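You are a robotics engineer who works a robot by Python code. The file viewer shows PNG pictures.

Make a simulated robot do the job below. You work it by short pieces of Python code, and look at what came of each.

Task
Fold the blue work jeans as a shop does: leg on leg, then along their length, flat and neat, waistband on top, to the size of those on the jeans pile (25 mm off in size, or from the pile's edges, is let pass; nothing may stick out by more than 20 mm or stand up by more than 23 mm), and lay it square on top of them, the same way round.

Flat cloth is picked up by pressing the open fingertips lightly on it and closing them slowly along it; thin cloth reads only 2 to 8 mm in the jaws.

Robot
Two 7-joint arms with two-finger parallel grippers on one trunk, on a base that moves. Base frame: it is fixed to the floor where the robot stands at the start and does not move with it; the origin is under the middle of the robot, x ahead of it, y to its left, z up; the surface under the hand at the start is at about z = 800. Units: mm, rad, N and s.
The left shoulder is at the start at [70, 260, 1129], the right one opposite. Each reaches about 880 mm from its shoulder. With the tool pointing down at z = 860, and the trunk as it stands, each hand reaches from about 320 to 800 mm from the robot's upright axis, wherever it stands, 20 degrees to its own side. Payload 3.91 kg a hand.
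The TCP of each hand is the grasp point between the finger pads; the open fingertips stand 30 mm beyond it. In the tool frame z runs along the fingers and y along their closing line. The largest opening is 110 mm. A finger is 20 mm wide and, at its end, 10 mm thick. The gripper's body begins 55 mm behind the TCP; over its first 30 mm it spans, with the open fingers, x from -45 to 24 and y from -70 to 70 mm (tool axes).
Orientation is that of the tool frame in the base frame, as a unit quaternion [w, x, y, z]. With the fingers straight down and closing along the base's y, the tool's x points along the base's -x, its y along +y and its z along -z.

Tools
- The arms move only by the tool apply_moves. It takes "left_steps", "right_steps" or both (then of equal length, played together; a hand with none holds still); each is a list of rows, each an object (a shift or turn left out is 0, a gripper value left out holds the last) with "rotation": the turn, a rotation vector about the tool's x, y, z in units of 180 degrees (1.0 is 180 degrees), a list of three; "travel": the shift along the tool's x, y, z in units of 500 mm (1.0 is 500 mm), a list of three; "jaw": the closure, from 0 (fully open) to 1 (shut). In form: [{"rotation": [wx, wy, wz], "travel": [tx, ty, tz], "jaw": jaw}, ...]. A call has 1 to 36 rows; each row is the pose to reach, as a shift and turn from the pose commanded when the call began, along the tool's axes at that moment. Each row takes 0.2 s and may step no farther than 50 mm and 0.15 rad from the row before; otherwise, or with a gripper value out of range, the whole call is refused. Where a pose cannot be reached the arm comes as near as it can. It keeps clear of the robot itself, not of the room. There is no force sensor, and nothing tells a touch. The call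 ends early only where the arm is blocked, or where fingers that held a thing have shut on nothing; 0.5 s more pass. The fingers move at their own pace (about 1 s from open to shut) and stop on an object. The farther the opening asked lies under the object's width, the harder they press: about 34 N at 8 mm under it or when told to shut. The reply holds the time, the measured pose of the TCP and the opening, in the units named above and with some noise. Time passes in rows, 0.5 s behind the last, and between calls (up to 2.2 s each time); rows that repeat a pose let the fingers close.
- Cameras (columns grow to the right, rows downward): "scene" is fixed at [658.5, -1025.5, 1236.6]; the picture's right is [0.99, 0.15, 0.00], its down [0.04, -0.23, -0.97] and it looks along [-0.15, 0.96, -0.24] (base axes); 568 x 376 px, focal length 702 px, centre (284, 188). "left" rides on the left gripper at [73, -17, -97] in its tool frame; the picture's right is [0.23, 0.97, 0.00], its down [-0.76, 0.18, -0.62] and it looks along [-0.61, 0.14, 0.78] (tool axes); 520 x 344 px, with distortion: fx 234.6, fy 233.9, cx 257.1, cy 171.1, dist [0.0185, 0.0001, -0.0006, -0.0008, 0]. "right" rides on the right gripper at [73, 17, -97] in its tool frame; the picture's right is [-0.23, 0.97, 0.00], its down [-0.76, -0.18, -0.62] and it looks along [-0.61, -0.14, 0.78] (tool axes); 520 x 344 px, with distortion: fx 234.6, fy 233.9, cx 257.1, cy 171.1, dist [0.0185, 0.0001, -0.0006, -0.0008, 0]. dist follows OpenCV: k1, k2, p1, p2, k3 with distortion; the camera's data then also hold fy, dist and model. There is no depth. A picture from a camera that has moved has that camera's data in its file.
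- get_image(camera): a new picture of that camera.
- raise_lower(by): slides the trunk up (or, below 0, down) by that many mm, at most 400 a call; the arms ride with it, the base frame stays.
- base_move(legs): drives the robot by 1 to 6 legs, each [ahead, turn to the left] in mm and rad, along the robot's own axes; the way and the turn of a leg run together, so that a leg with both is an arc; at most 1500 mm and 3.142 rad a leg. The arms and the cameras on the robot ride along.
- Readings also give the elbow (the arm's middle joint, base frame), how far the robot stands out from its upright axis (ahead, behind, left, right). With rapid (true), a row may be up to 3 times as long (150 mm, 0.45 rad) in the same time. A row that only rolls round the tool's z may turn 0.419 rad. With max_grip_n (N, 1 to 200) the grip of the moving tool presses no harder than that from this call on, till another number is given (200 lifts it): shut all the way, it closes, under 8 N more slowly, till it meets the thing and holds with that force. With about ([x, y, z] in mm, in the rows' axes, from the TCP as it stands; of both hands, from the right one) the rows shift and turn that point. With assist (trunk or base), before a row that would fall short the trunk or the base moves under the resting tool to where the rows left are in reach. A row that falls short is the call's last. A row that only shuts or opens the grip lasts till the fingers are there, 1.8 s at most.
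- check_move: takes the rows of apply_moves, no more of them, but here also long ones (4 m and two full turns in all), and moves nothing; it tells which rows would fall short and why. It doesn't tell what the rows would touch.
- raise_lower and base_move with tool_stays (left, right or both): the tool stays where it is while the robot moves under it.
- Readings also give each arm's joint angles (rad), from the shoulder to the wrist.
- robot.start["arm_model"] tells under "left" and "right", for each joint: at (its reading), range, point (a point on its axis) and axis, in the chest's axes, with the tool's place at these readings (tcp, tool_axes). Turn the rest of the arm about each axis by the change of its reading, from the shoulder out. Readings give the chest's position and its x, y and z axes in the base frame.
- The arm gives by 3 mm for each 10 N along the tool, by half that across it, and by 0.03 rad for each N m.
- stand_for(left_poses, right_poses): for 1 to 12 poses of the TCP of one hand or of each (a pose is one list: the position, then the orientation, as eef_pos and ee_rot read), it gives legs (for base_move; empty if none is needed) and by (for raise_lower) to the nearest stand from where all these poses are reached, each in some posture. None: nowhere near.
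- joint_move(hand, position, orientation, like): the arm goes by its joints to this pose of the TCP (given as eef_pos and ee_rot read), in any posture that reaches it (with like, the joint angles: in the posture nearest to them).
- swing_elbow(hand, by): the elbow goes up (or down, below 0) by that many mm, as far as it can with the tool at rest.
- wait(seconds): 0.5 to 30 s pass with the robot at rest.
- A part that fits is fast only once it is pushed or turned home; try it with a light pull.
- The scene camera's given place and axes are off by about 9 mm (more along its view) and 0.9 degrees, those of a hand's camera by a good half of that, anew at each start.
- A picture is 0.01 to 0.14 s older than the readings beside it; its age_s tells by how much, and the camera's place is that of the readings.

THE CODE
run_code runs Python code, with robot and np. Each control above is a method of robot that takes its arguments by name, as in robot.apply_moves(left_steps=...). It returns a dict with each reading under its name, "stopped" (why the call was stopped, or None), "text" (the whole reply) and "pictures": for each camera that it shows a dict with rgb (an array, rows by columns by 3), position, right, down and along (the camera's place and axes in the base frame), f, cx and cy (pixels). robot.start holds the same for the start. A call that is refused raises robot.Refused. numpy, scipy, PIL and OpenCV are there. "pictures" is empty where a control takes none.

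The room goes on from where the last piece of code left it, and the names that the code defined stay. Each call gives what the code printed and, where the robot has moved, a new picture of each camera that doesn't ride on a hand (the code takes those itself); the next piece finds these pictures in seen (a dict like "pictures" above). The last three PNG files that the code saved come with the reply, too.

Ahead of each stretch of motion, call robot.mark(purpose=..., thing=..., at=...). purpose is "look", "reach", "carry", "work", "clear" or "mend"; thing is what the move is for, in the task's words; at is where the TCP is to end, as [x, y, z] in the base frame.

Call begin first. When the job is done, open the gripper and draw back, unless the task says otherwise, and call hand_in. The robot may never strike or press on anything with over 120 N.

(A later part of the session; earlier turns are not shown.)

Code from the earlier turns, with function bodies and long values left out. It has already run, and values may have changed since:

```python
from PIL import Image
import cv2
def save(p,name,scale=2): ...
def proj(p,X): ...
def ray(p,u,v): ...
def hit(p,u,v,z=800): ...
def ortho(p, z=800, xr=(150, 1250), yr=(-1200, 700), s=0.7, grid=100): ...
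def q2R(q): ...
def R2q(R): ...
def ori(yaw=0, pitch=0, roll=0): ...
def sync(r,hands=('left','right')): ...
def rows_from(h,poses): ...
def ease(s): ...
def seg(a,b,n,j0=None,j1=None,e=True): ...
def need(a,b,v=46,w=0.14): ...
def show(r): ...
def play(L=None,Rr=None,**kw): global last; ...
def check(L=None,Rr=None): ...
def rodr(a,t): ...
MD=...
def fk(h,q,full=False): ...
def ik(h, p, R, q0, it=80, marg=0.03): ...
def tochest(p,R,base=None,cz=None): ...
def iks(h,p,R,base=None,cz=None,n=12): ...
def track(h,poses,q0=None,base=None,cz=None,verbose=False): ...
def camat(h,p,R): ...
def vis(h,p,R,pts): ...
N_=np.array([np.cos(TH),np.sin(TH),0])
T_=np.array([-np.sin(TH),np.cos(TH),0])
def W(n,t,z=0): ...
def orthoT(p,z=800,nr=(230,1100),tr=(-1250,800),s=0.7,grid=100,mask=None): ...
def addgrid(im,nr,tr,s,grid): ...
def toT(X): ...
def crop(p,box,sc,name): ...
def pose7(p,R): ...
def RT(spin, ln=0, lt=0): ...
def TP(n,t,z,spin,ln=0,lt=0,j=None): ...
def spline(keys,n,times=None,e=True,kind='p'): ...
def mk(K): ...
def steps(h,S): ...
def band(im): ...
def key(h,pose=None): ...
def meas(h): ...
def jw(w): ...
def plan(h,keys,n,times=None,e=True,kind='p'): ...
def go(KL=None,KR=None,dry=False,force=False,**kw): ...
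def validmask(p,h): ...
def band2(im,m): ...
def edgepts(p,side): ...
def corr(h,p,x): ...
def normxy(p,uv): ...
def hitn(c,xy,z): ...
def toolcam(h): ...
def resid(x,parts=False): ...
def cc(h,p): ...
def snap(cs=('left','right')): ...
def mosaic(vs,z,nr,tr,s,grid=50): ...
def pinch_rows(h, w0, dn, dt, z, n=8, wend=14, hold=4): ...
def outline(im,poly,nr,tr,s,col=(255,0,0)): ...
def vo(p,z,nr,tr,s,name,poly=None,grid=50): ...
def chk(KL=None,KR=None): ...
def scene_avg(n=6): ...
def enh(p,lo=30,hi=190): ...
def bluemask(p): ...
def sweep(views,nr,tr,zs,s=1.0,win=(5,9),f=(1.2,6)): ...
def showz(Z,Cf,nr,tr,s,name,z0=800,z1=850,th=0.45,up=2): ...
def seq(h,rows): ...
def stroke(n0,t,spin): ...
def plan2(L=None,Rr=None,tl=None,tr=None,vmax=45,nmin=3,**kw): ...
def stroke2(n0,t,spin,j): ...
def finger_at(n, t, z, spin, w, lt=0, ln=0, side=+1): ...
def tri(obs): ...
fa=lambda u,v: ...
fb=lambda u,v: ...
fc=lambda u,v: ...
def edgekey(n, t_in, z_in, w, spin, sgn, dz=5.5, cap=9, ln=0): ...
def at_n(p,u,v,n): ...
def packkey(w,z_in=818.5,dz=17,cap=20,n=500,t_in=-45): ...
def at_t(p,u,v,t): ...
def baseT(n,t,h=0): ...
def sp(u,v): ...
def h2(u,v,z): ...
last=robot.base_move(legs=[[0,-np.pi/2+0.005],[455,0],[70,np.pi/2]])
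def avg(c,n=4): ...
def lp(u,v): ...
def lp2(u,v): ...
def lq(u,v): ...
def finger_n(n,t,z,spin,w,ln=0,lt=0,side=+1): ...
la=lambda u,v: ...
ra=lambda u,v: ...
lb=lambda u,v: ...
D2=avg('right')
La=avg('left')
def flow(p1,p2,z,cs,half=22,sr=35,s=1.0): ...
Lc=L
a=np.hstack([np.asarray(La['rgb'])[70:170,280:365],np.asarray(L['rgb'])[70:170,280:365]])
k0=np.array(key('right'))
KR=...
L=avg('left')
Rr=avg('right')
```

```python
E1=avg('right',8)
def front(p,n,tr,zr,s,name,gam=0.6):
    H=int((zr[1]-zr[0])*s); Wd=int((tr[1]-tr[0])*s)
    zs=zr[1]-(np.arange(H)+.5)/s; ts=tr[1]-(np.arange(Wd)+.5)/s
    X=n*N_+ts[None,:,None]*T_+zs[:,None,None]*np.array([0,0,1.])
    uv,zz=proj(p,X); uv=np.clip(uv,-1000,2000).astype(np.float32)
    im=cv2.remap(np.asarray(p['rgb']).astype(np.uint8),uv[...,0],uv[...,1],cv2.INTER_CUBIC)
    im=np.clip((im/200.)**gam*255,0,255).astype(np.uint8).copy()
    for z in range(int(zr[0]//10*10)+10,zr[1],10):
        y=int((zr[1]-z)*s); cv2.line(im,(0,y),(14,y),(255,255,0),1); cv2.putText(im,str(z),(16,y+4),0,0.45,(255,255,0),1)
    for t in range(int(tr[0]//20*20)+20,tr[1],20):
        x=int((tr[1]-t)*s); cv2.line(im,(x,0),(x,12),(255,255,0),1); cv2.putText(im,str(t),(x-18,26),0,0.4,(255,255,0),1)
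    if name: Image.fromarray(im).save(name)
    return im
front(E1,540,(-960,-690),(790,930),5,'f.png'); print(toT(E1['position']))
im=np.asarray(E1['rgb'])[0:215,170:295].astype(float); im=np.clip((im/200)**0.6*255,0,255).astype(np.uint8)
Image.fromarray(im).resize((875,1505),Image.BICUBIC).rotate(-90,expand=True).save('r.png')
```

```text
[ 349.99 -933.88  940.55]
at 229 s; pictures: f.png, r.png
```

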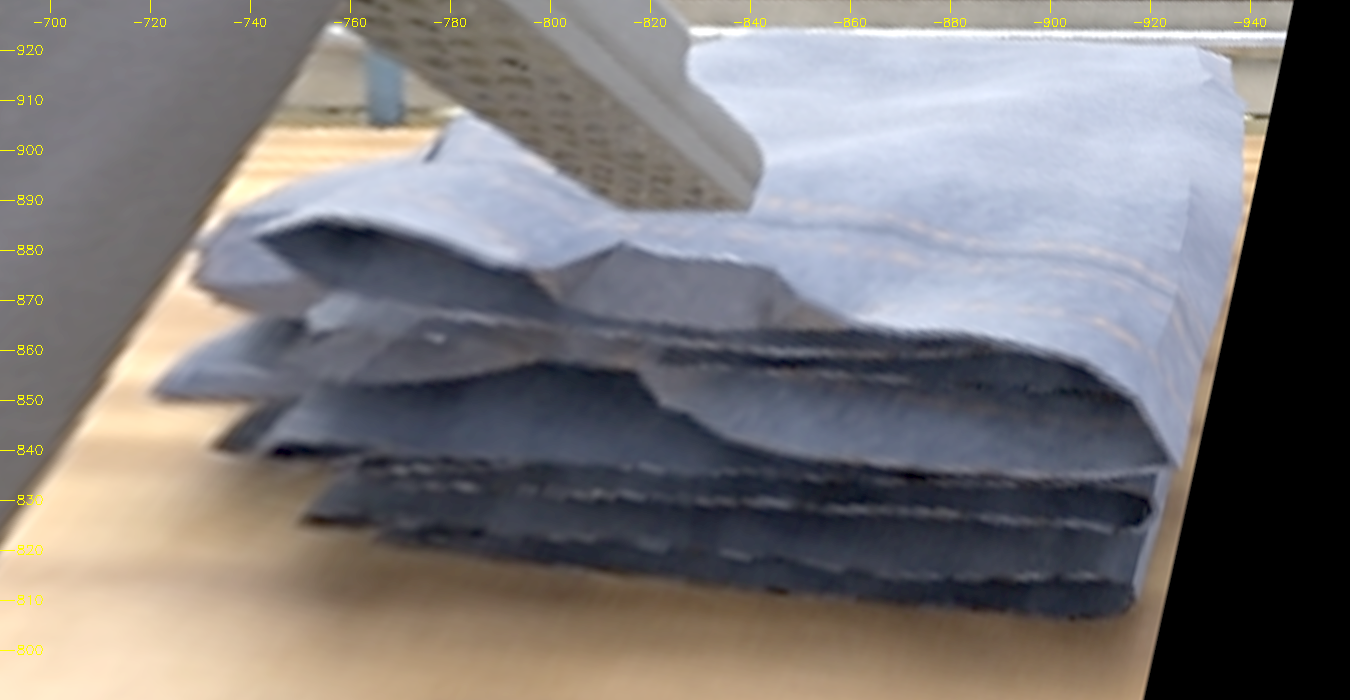

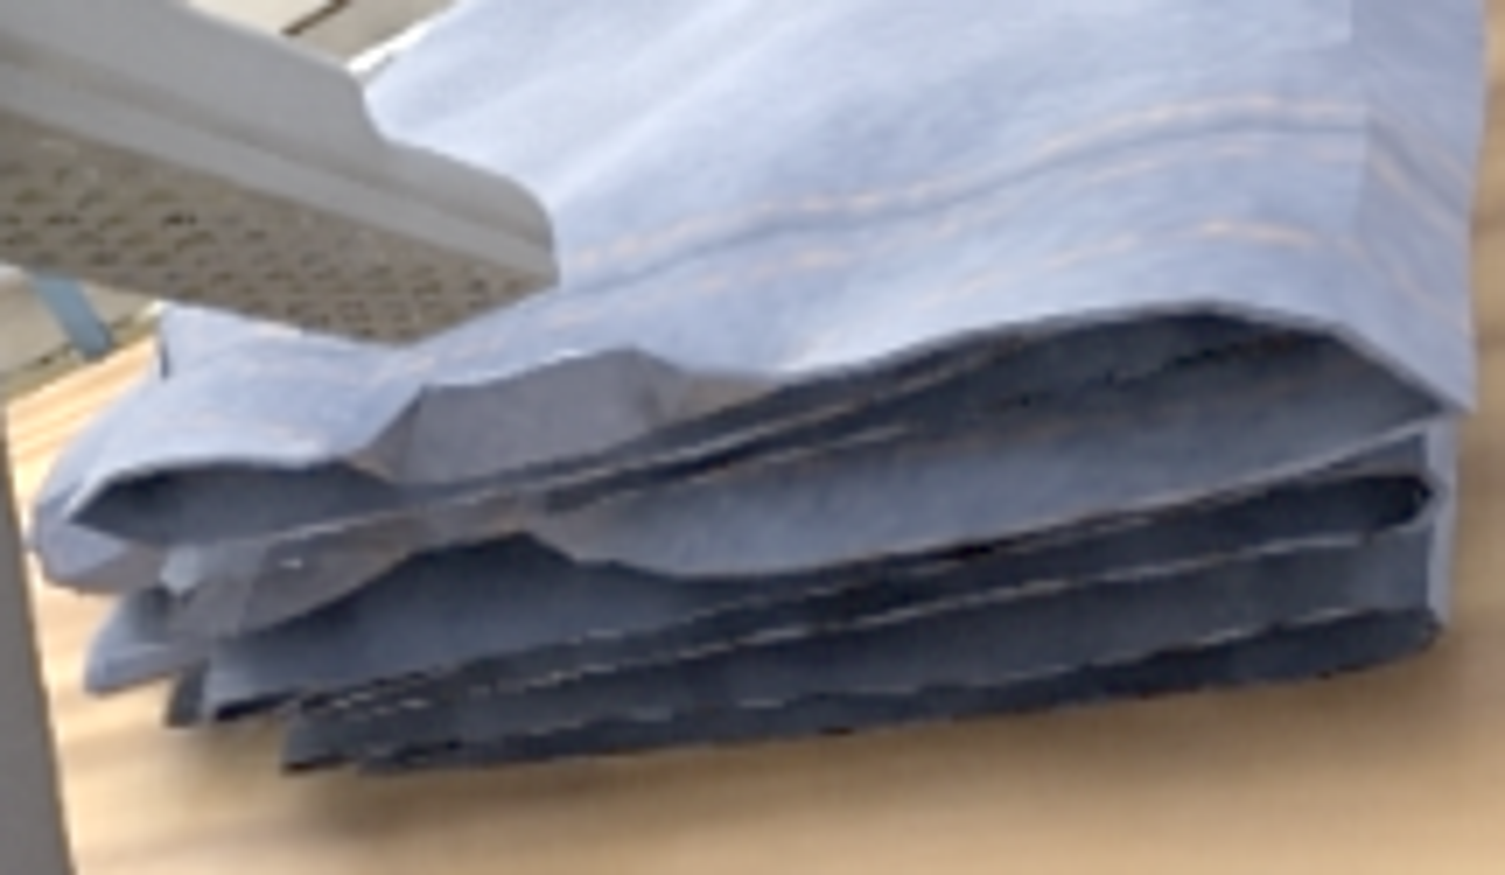

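```python
def fp(p,n,t,z): return proj(p,W(n,t,z))[0]
crop(L,(290,75,370,165),12,'l.png')
lc=lambda u,v:(105+u/4-.375,40+v/4-.375)
print('hip corner top leg',tri([(L,*lc(982,356)),(E1,*fp(E1,540,-729,873))]))
print('hip corner top',tri([(L,*lc(986,328)),(E1,*fp(E1,540,-742,882))]))
print('low leg hip',tri([(L,*lc(915,445)),(E1,*fp(E1,540,-721,850))]))
for n in (515,525,535): 
    X=at_n(E1,*fp(E1,540,-925,837),n); print('spine corner',X,(proj(L,W(*X))[0]-[290,75])*12,(proj(D2,W(*X))[0])*2)
for n in (535,545,555): 
    X=at_n(E1,*fp(E1,540,-803,857),n); print('gap top',X,(proj(L,W(*X))[0]-[290,75])*12)
X=at_n(E1,*fp(E1,540,-803,837.5),548); print('pile',X)
for ln in (60,66,72):
    K=plan('right',[(505,-815,872,-270,ln,0,0.6),(560,-803,865,-270,ln,0,0.6)],8); print(ln,chk(None,K))
```

```text
hip corner top leg (array([ 527.43, -750.28,  880.36]), [array([2., 2.]), array([-3.8, -3.2])])
hip corner top (array([ 527.45, -761.53,  888.71]), [array([1.7, 2. ]), array([-3.9, -2.9])])
low leg hip (array([ 552.77, -715.62,  847.39]), [array([2.4, 2.2]), array([-3.4, -3.1])])
spine corner [ 515.   -926.16  850.63] [532.59 267.49] [904.34 104.08]
spine corner [ 525.   -925.69  845.19] [477.23 282.77] [879.95 110.99]
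spine corner [ 535.   -925.22  839.74] [422.37 297.91] [856.79 117.55]
gap top [ 535.   -806.41  859.22] [573.79 557.58]
gap top [ 545.   -799.52  854.82] [517.7  590.89]
gap top [ 555.   -792.63  850.43] [461.08 624.51]
pile [ 548.   -797.45  833.18]
60 every row is in reach
66 every row is in reach
72 every row is in reach
at 229 s; pictures: scene, l.png
```

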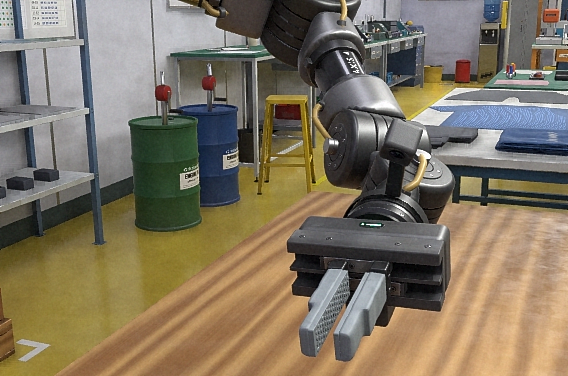

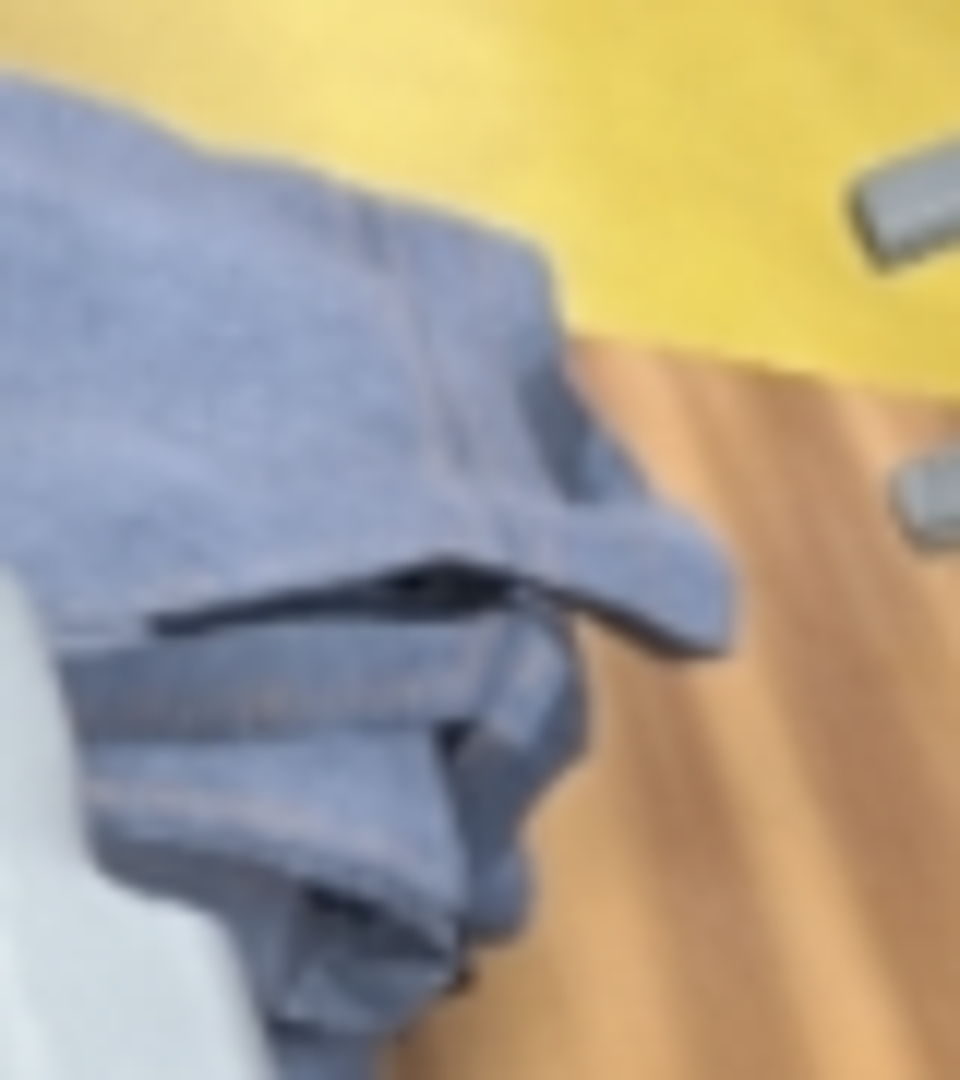

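```python
KL,KR=plan2(None,[(503,-808,866,-270,70,0,0.55)],vmax=25,nmin=5)
go(None,KR)
E2=avg('right',8); L=avg('left'); print(toT(E2['position']))
a=front(E1,540,(-940,-700),(810,910),5,None); b=front(E2,540,(-940,-700),(810,910),5,None)
Image.fromarray(np.vstack([a,b])).save('f.png'); save(E2,'r.png'); crop(L,(290,75,390,165),11,'l.png')
```

```text
right max step [15.47  0.07]
t 230.6 stopped None base [66.2, -519.9, -0.257] chest z 1348.1
  left [617.6, -606.5, 1046.4] [-0.496, -0.469, 0.603, -0.413] w 11.2 q [1.25, 0.593, -1.936, 1.478, 0.209, 0.583, -1.988] el [545.0, -180.0, 1233.0]
  right [289.8, -890.0, 875.9] [0.359, -0.512, 0.638, -0.448] w 50.0 q [-0.201, 0.826, -1.3, 1.998, 1.227, -0.23, -1.154] el [-46.0, -1023.0, 1073.0]
   left tip [ 733.46 -489.31 1041.39   88.15    0.08  -80.39] cmd [ 735.  -490.  1040.    88.     0.   -80.     0.9]
   right tip [ 502.37 -807.08  865.7  -270.11   70.12   -0.18] cmd [ 503.   -808.    866.   -270.     70.      0.      0.55]
[ 368.56 -883.64  894.45]
at 231 s; pictures: scene, f.png, r.png, l.png
```

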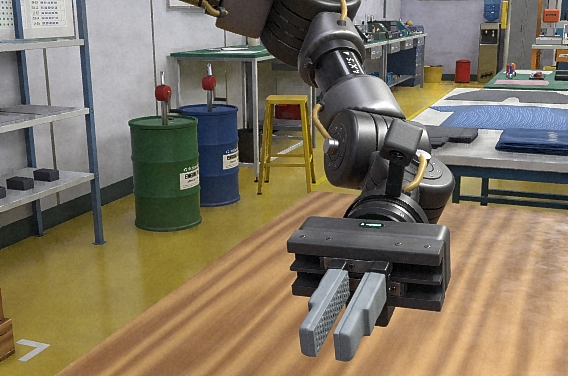

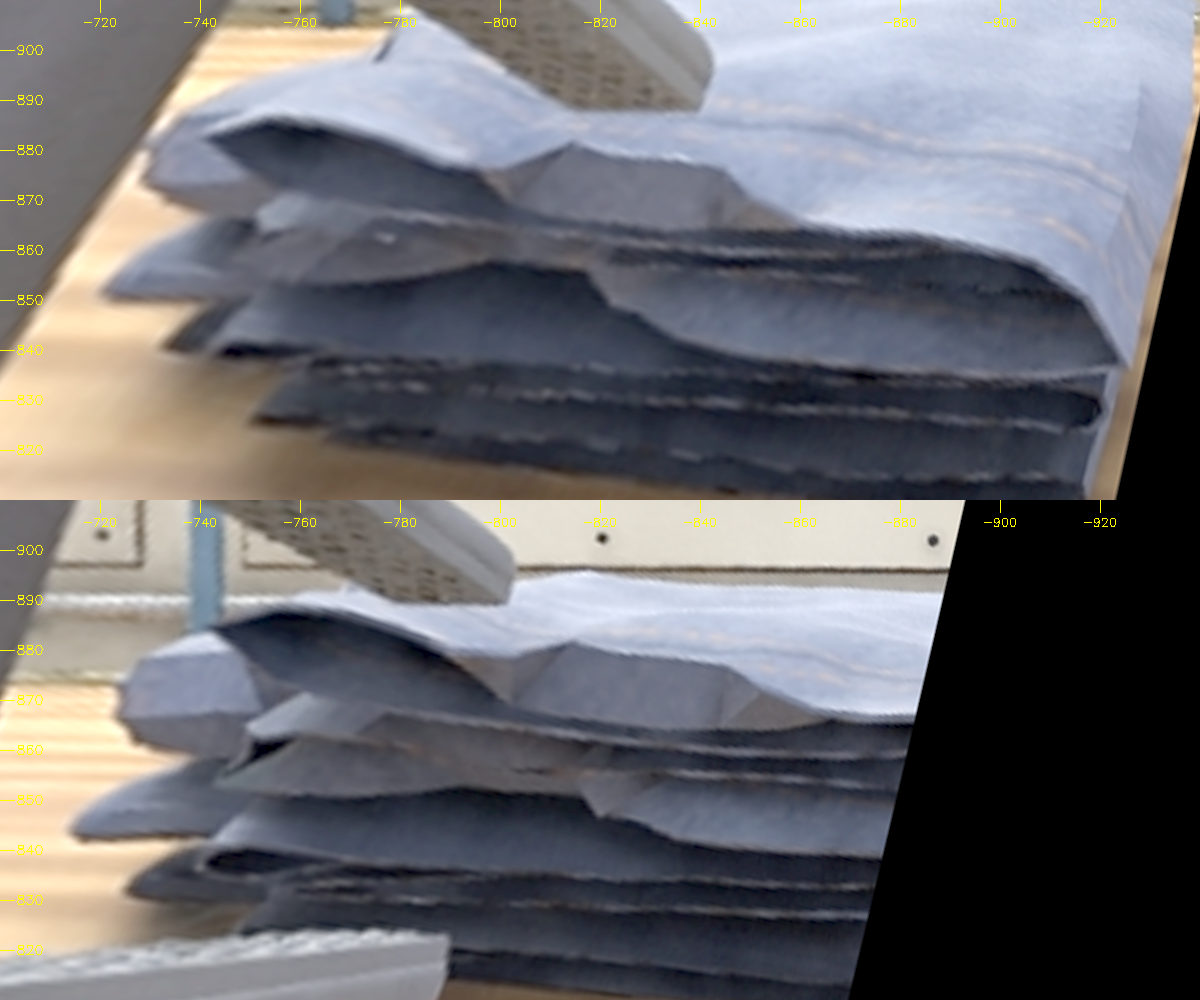

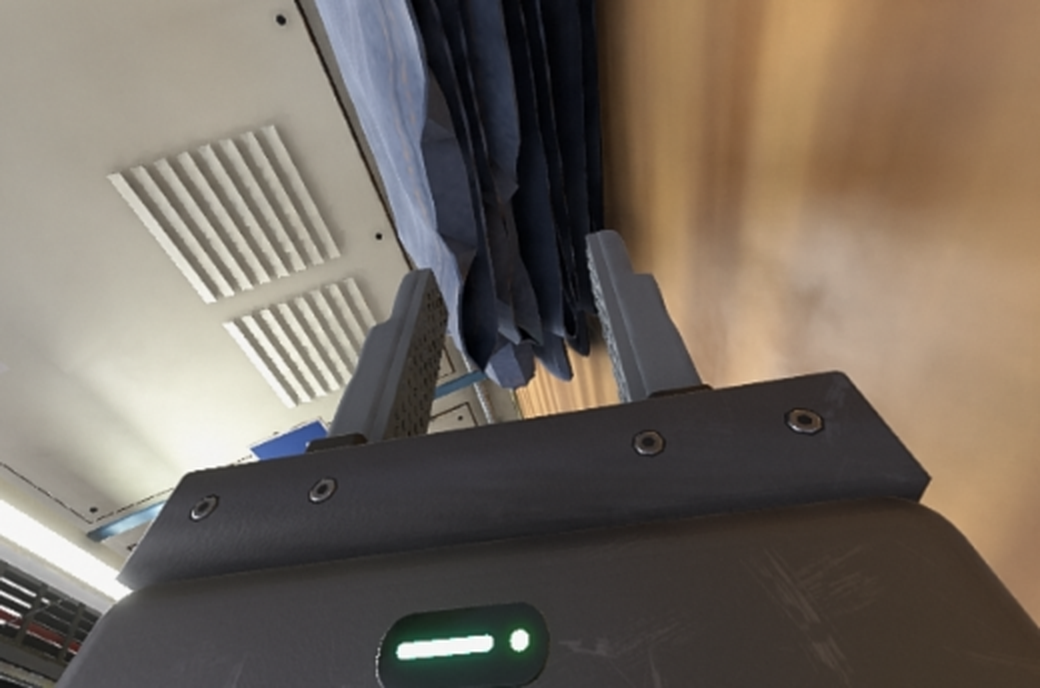

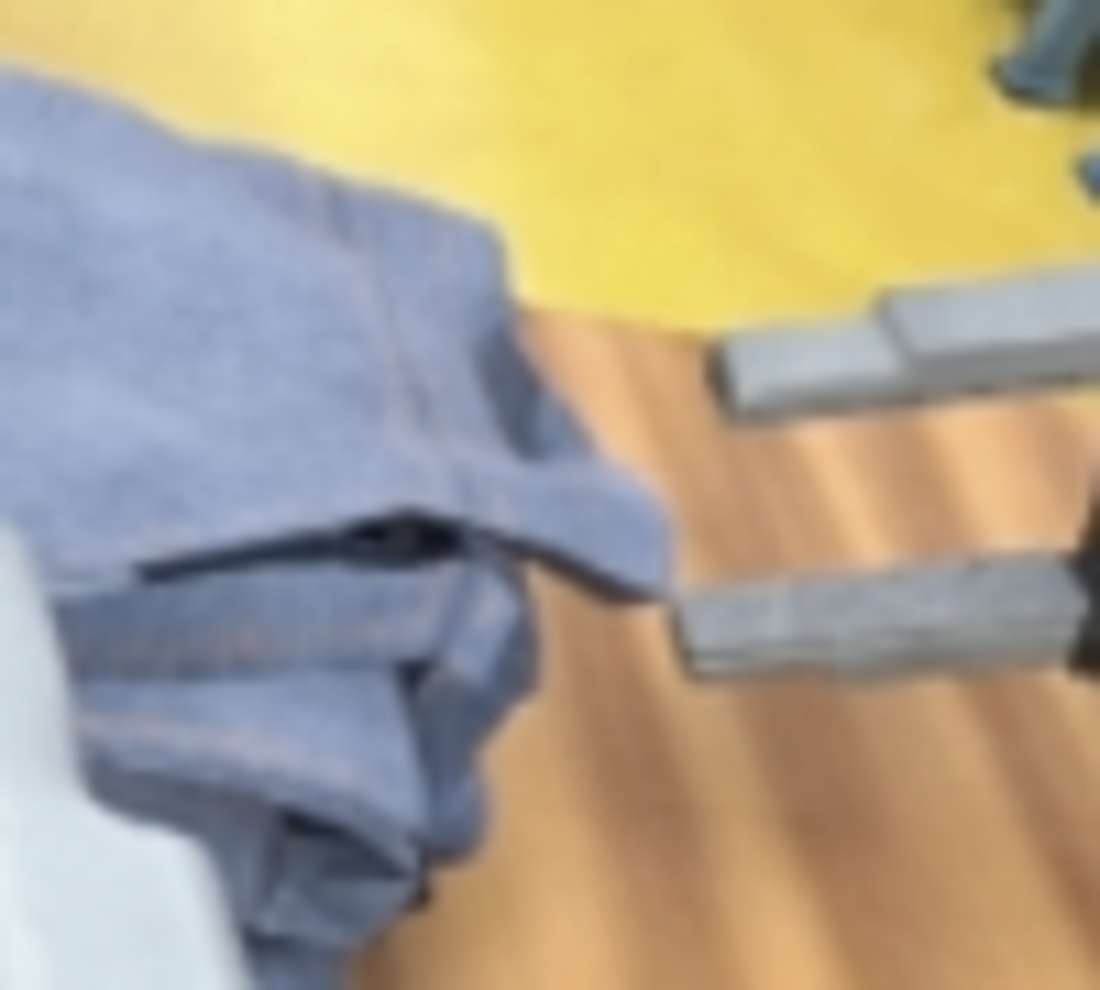

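```python
w=46
path=[(496,-822,837),(503,-838,835.5),(513,-848,834.5),(527,-850,834.5),(540,-850,836),(548,-850,841),(557,-850,844.5),(566,-850,847)]
KR=[finger_n(n,t,z,-270,w,70,side=-1) for n,t,z in path]
go(None,KR)
E3=avg('right',4); L=avg('left'); save(E3,'r.png'); crop(L,(290,75,390,165),11,'l.png'); front(E3,550,(-930,-740),(810,920),6,'f.png')
```

```text
right max step [17.53  0.  ]
t 232.6 stopped None base [66.2, -519.9, -0.257] chest z 1348.0
  left [617.8, -606.9, 1046.4] [-0.496, -0.469, 0.603, -0.413] w 11.2 q [1.25, 0.593, -1.936, 1.478, 0.209, 0.583, -1.986] el [545.0, -180.0, 1233.0]
  right [351.6, -946.7, 883.4] [0.359, -0.513, 0.639, -0.447] w 46.1 q [-0.061, 0.915, -1.225, 1.941, 1.051, -0.344, -0.969] el [-11.0, -1057.0, 1094.0]
   left tip [ 733.74 -489.66 1041.39   88.15    0.08  -80.39] cmd [ 735.  -490.  1040.    88.     0.   -80.     0.9]
   right tip [ 574.87 -849.15  873.12 -270.08   69.96   -0.09] cmd [ 575.58 -850.    873.31 -270.     70.      0.      0.58]
at 233 s; pictures: scene, r.png, l.png, f.png
```

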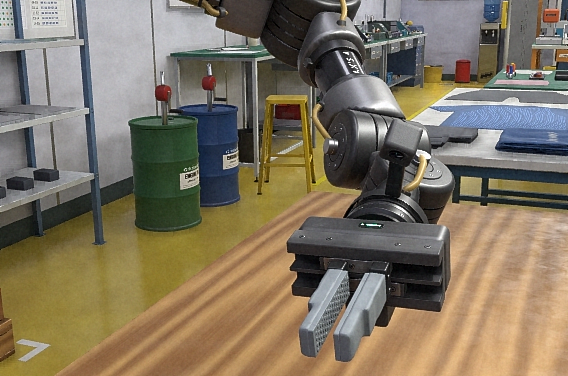

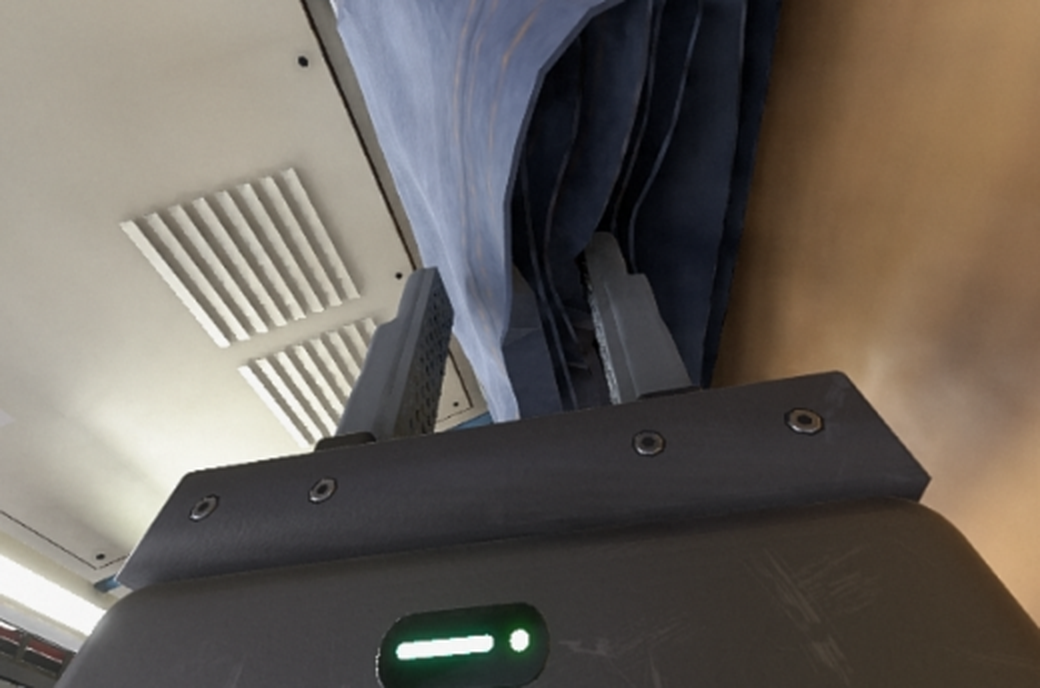

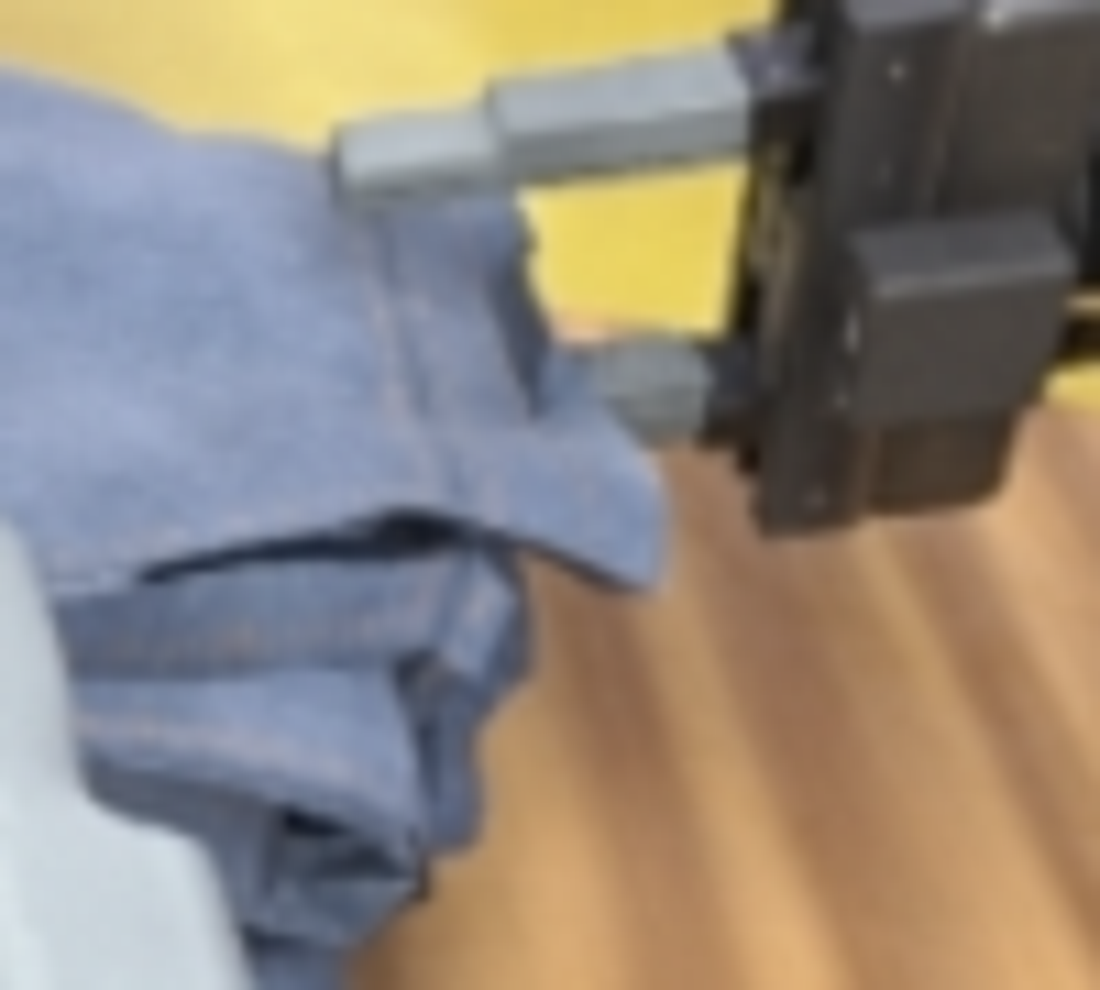

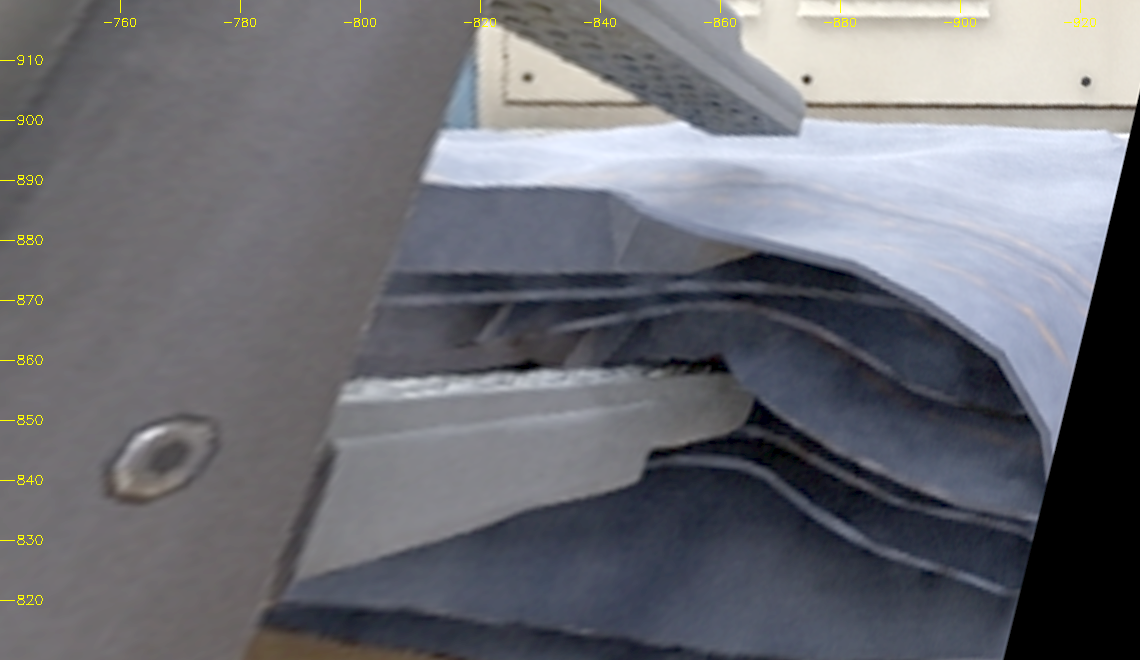

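```python
E3=avg('right',12)
im=np.asarray(E3['rgb'])[0:215,235:400].astype(float); im=np.clip((im/130)**0.7*255,0,255).astype(np.uint8)
Image.fromarray(im).resize((1155,1505),Image.BICUBIC).rotate(-90,expand=True).save('r.png'); print(toT(E3['position']))
p,R=np.array(last['right_eef_pos']),q2R(last['right_ee_rot'])
for d in (0,10,20,30,40):
  for x in (10,-10):
    for y in (23,33):
        sgn=-np.sign(R.apply([0,1,0.])[2]); X=p+R.apply([x,sgn*y,30-d]); uv=proj(E3,X)[0]
        print(d,x,y,np.round(toT(X),1),np.round([1505-(uv[1]+.5)*7,(uv[0]-235+.5)*7]))
```

```text
[ 440.98 -925.68  902.36]
0 10 23 [ 567.  -859.1  851.5] [699. 380.]
0 10 33 [ 563.5 -859.1  842.1] [724. 493.]
0 -10 23 [ 567.  -839.1  851.5] [511. 411.]
0 -10 33 [ 563.6 -839.1  842.1] [532. 515.]
10 10 23 [ 557.6 -859.1  854.9] [647. 393.]
10 10 33 [ 554.2 -859.1  845.5] [672. 512.]
10 -10 23 [ 557.6 -839.1  854.9] [453. 424.]
10 -10 33 [ 554.2 -839.1  845.5] [475. 534.]
20 10 23 [ 548.2 -859.1  858.4] [589. 407.]
20 10 33 [ 544.8 -859.1  849. ] [615. 534.]
20 -10 23 [ 548.2 -839.1  858.4] [390. 439.]
20 -10 33 [ 544.8 -839.1  849. ] [412. 555.]
30 10 23 [ 538.8 -859.1  861.8] [523. 423.]
30 10 33 [ 535.4 -859.1  852.4] [550. 558.]
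30 -10 23 [ 538.8 -839.1  861.8] [318. 455.]
30 -10 33 [ 535.4 -839.1  852.4] [341. 579.]
40 10 23 [ 529.4 -859.1  865.2] [448. 441.]
40 10 33 [ 526.  -859.1  855.8] [477. 586.]
40 -10 23 [ 529.4 -839.1  865.2] [238. 474.]
40 -10 33 [ 526.  -839.1  855.8] [261. 605.]
at 233 s; pictures: r.png
```

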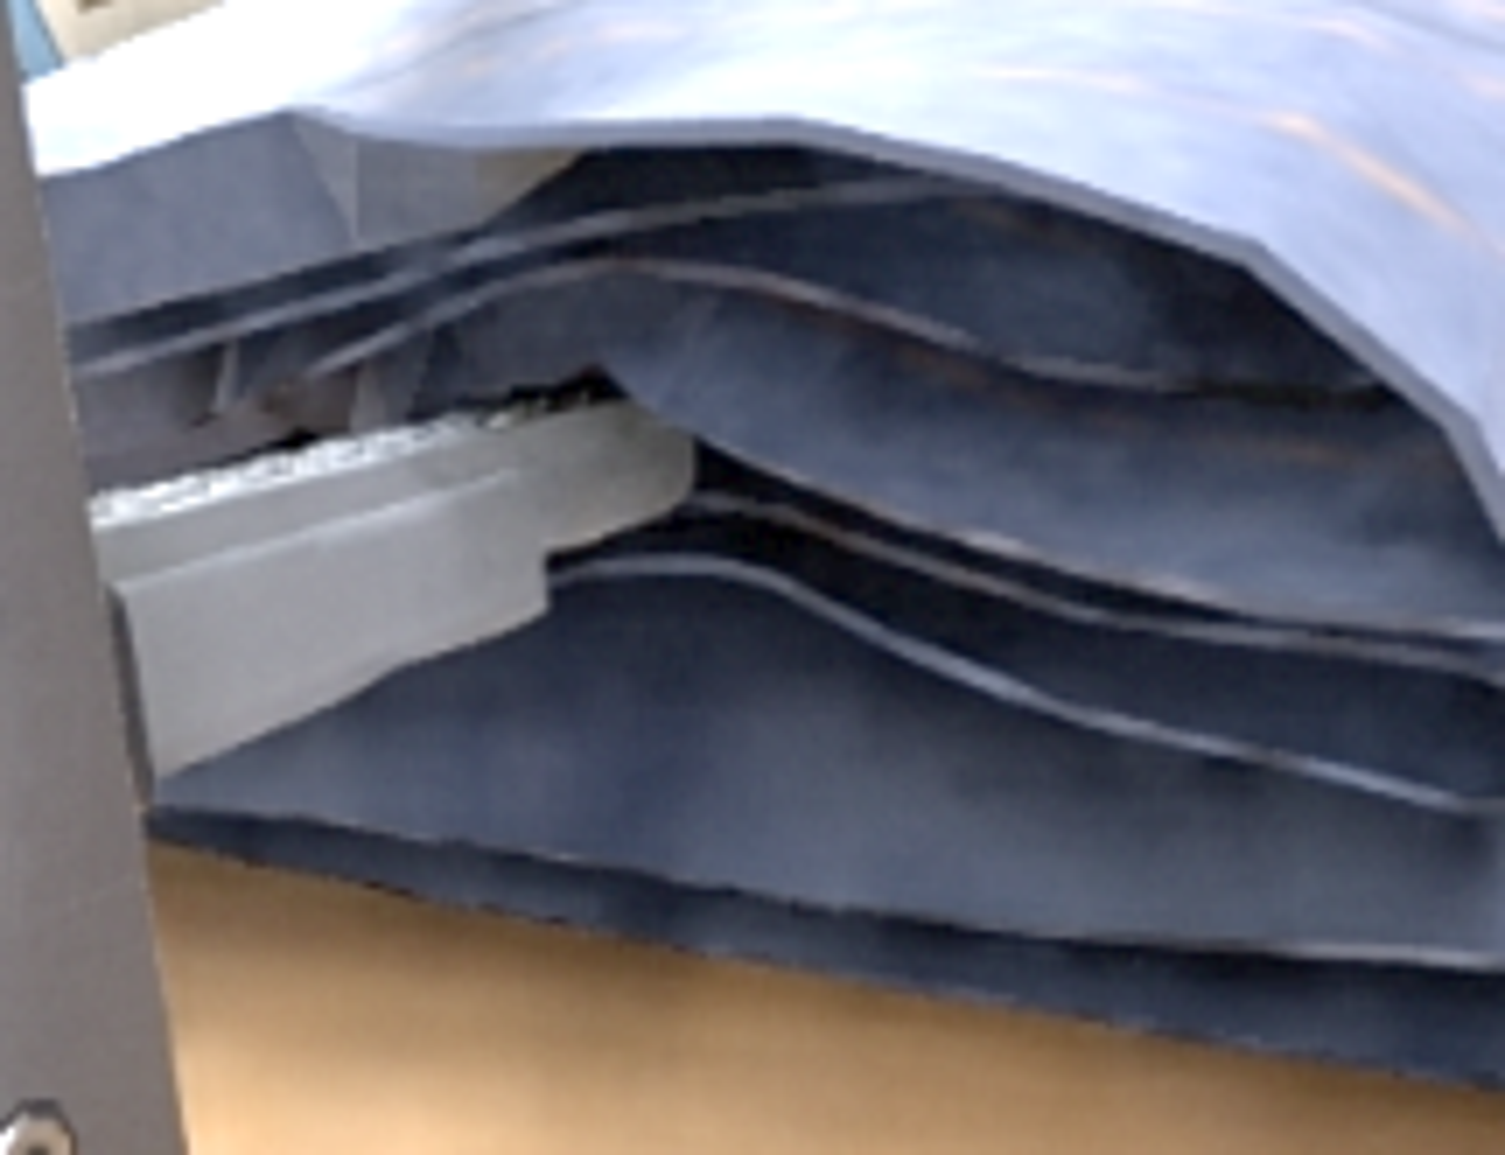

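```python
KR=seq('right',[(576,-850,875,None,None,None,0.7),(577,-850,877,None,None,None,0.85),(578,-850,878,None,None,None,1.0),(578,-850,878,None,None,None,1.0)])
go(None,KR)
E4=avg('right',6); L=avg('left'); L0=L
im=np.asarray(E4['rgb'])[0:215,200:400].astype(float); im=np.clip((im/150)**0.7*255,0,255).astype(np.uint8)
Image.fromarray(im).resize((1000,1075),Image.BICUBIC).rotate(-90,expand=True).save('r.png'); crop(L,(105,40,385,190),4,'l.png')
```

```text
right max step [2.24 0.  ]
t 234.1 stopped None base [66.2, -519.9, -0.257] chest z 1348.0
  left [617.8, -606.8, 1046.4] [-0.495, -0.469, 0.603, -0.414] w 11.2 q [1.25, 0.593, -1.936, 1.478, 0.209, 0.583, -1.986] el [545.0, -180.0, 1233.0]
  right [354.4, -947.6, 888.1] [0.361, -0.513, 0.639, -0.446] w 7.9 q [-0.058, 0.922, -1.22, 1.955, 1.045, -0.351, -0.969] el [-10.0, -1059.0, 1096.0]
   left tip [ 733.78 -489.56 1041.39   88.15    0.26  -80.38] cmd [ 735.  -490.  1040.    88.     0.   -80.     0.9]
   right tip [ 577.81 -849.32  877.84 -270.08   70.      0.18] cmd [ 578. -850.  878. -270.   70.    0.    1.]
at 234 s; pictures: scene, r.png, l.png
```

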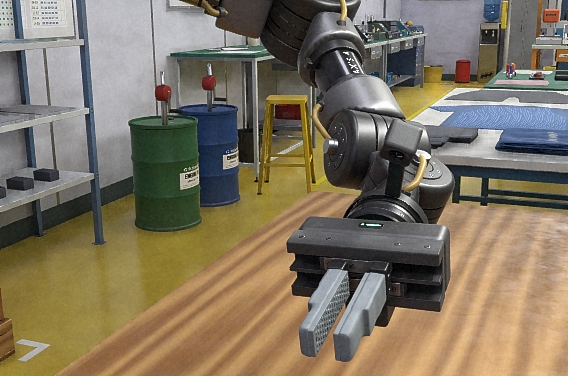

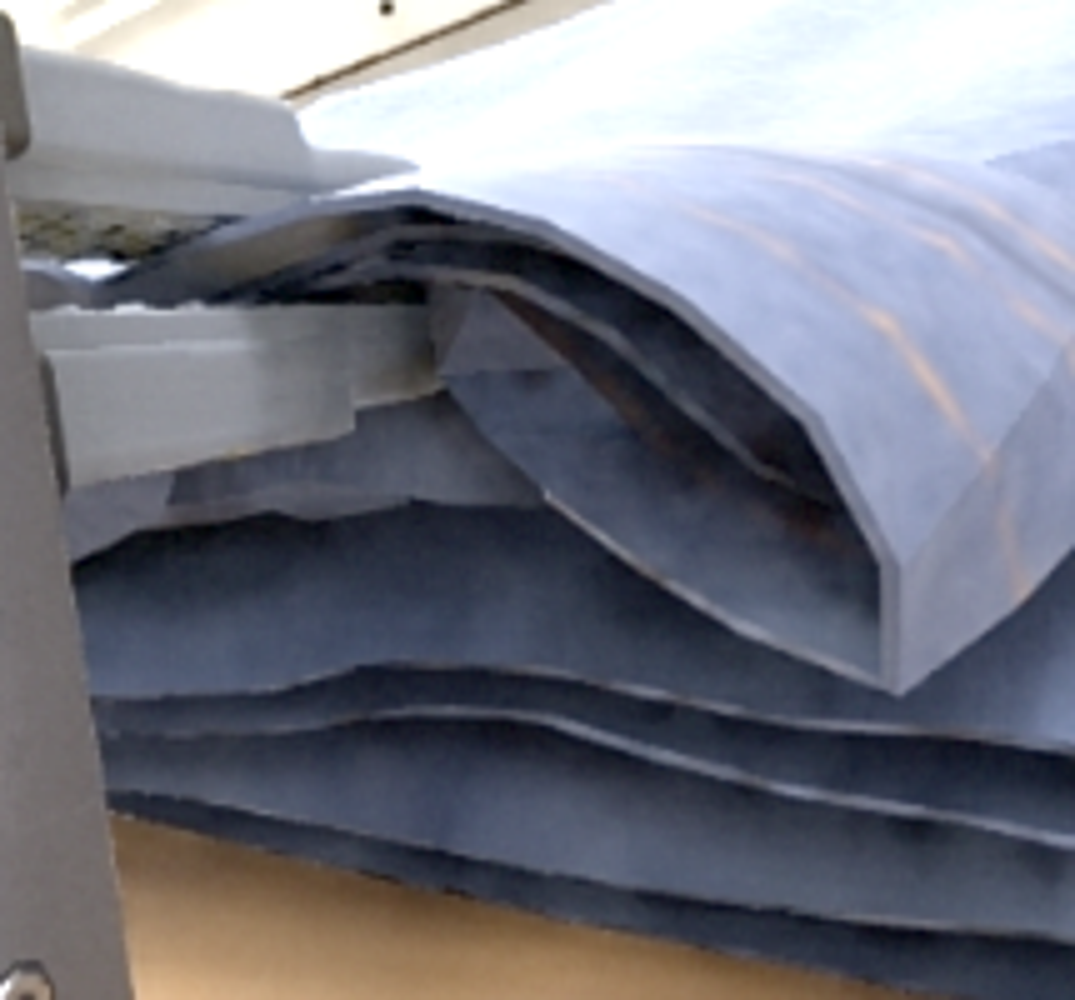

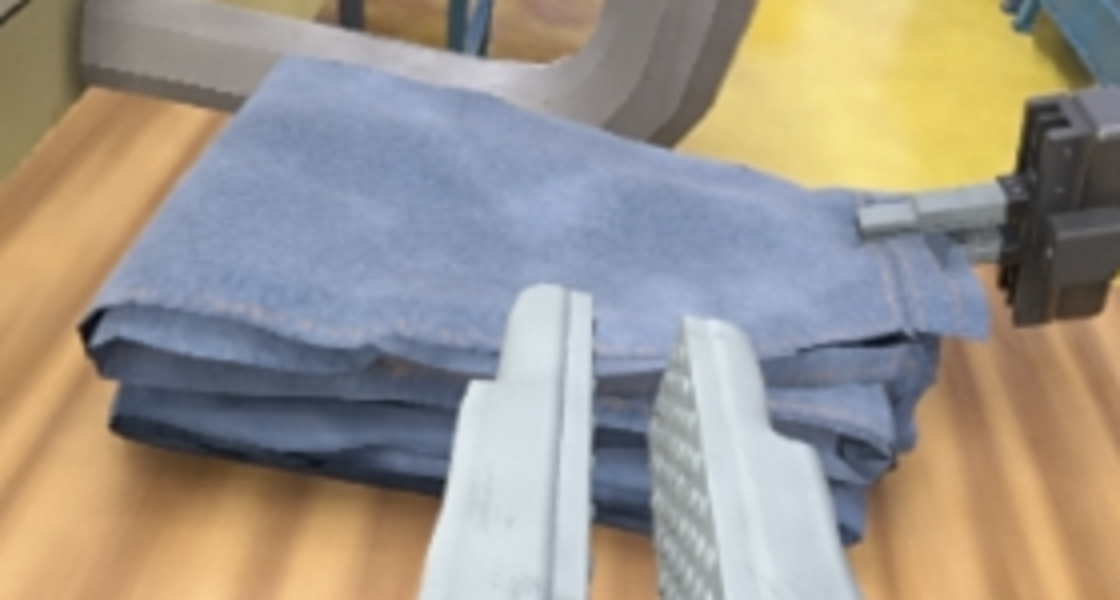

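```python
robot.mark(purpose='mend',thing='top layer of the folded jeans',at=W(815,-840,1180).tolist())
keys=[(588,-850,925,-270,64,0,1),(613,-849,975,-270,52,0,1),(655,-847,1025,-270,40,0,1),(704,-845,1075,-270,30,0,1),(760,-843,1125,-270,22,0,1),(825,-841,1160,-270,14,0,1)]
KL,KR=plan2(None,keys,tr=[0,55,115,180,250,325,400],vmax=32)
print(len(KR)); go(None,KR)
L=avg('left'); Rr=avg('right'); crop(L,(60,0,385,190),3.5,'l.png') if False else None
Image.fromarray(np.asarray(L['rgb'])[0:190,70:370]).resize((1200,760),Image.BICUBIC).save('l.png'); save(Rr,'r.png')
```

```text
18
right max step [31.71  0.1 ]
t 238.8 stopped None base [66.2, -519.9, -0.257] chest z 1347.3
  left [617.9, -607.1, 1046.3] [-0.496, -0.469, 0.603, -0.414] w 11.2 q [1.25, 0.593, -1.936, 1.48, 0.209, 0.581, -1.986] el [545.0, -180.0, 1233.0]
  right [617.8, -996.9, 1189.0] [0.076, -0.623, 0.773, -0.097] w 7.9 q [1.953, 0.569, -1.984, 1.347, -1.257, 0.188, 0.742] el [324.0, -1040.0, 1461.0]
   left tip [ 733.92 -489.84 1041.32   88.15    0.18  -80.44] cmd [ 735.  -490.  1040.    88.     0.   -80.     0.9]
   right tip [ 824.79 -841.06 1159.91 -269.87   14.15   -0.16] cmd [ 825. -841. 1160. -270.   14.    0.    1.]
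at 240 s; pictures: scene, l.png, r.png
```

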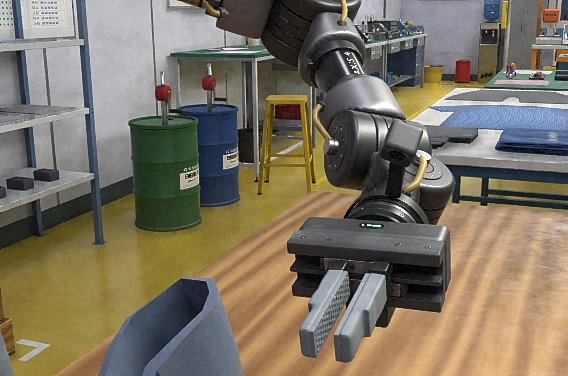

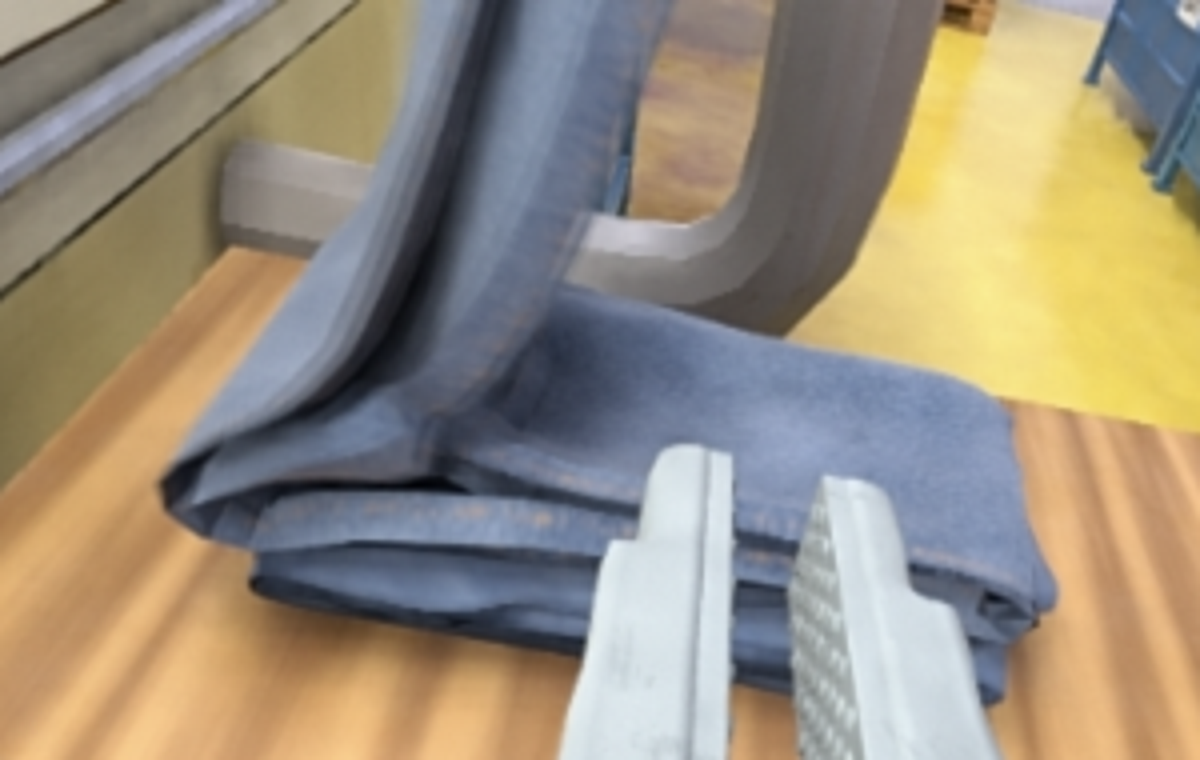

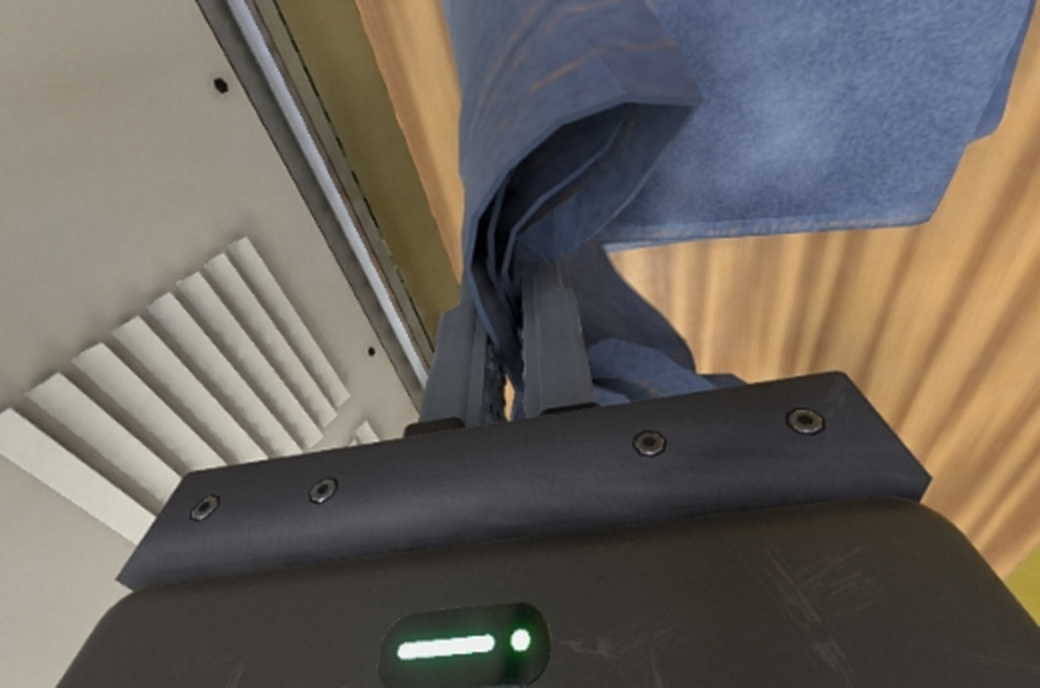

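```python
print([np.round(at_t(L,110,122,t)) for t in (-660,-670,-680)], 'before',[np.round(at_t(L0,125,122,t)) for t in (-660,-670,-680)])
a=vo(L0,865,(760,1000),(-1000,-600),2.5,None); b=vo(L,865,(760,1000),(-1000,-600),2.5,None); Image.fromarray(np.vstack([a,b])).save('v.png')
```

```text
[array([ 930., -660.,  880.]), array([ 937., -670.,  871.]), array([ 943., -680.,  862.])] before [array([ 909., -660.,  885.]), array([ 914., -670.,  876.]), array([ 920., -680.,  867.])]
at 240 s; pictures: v.png
```

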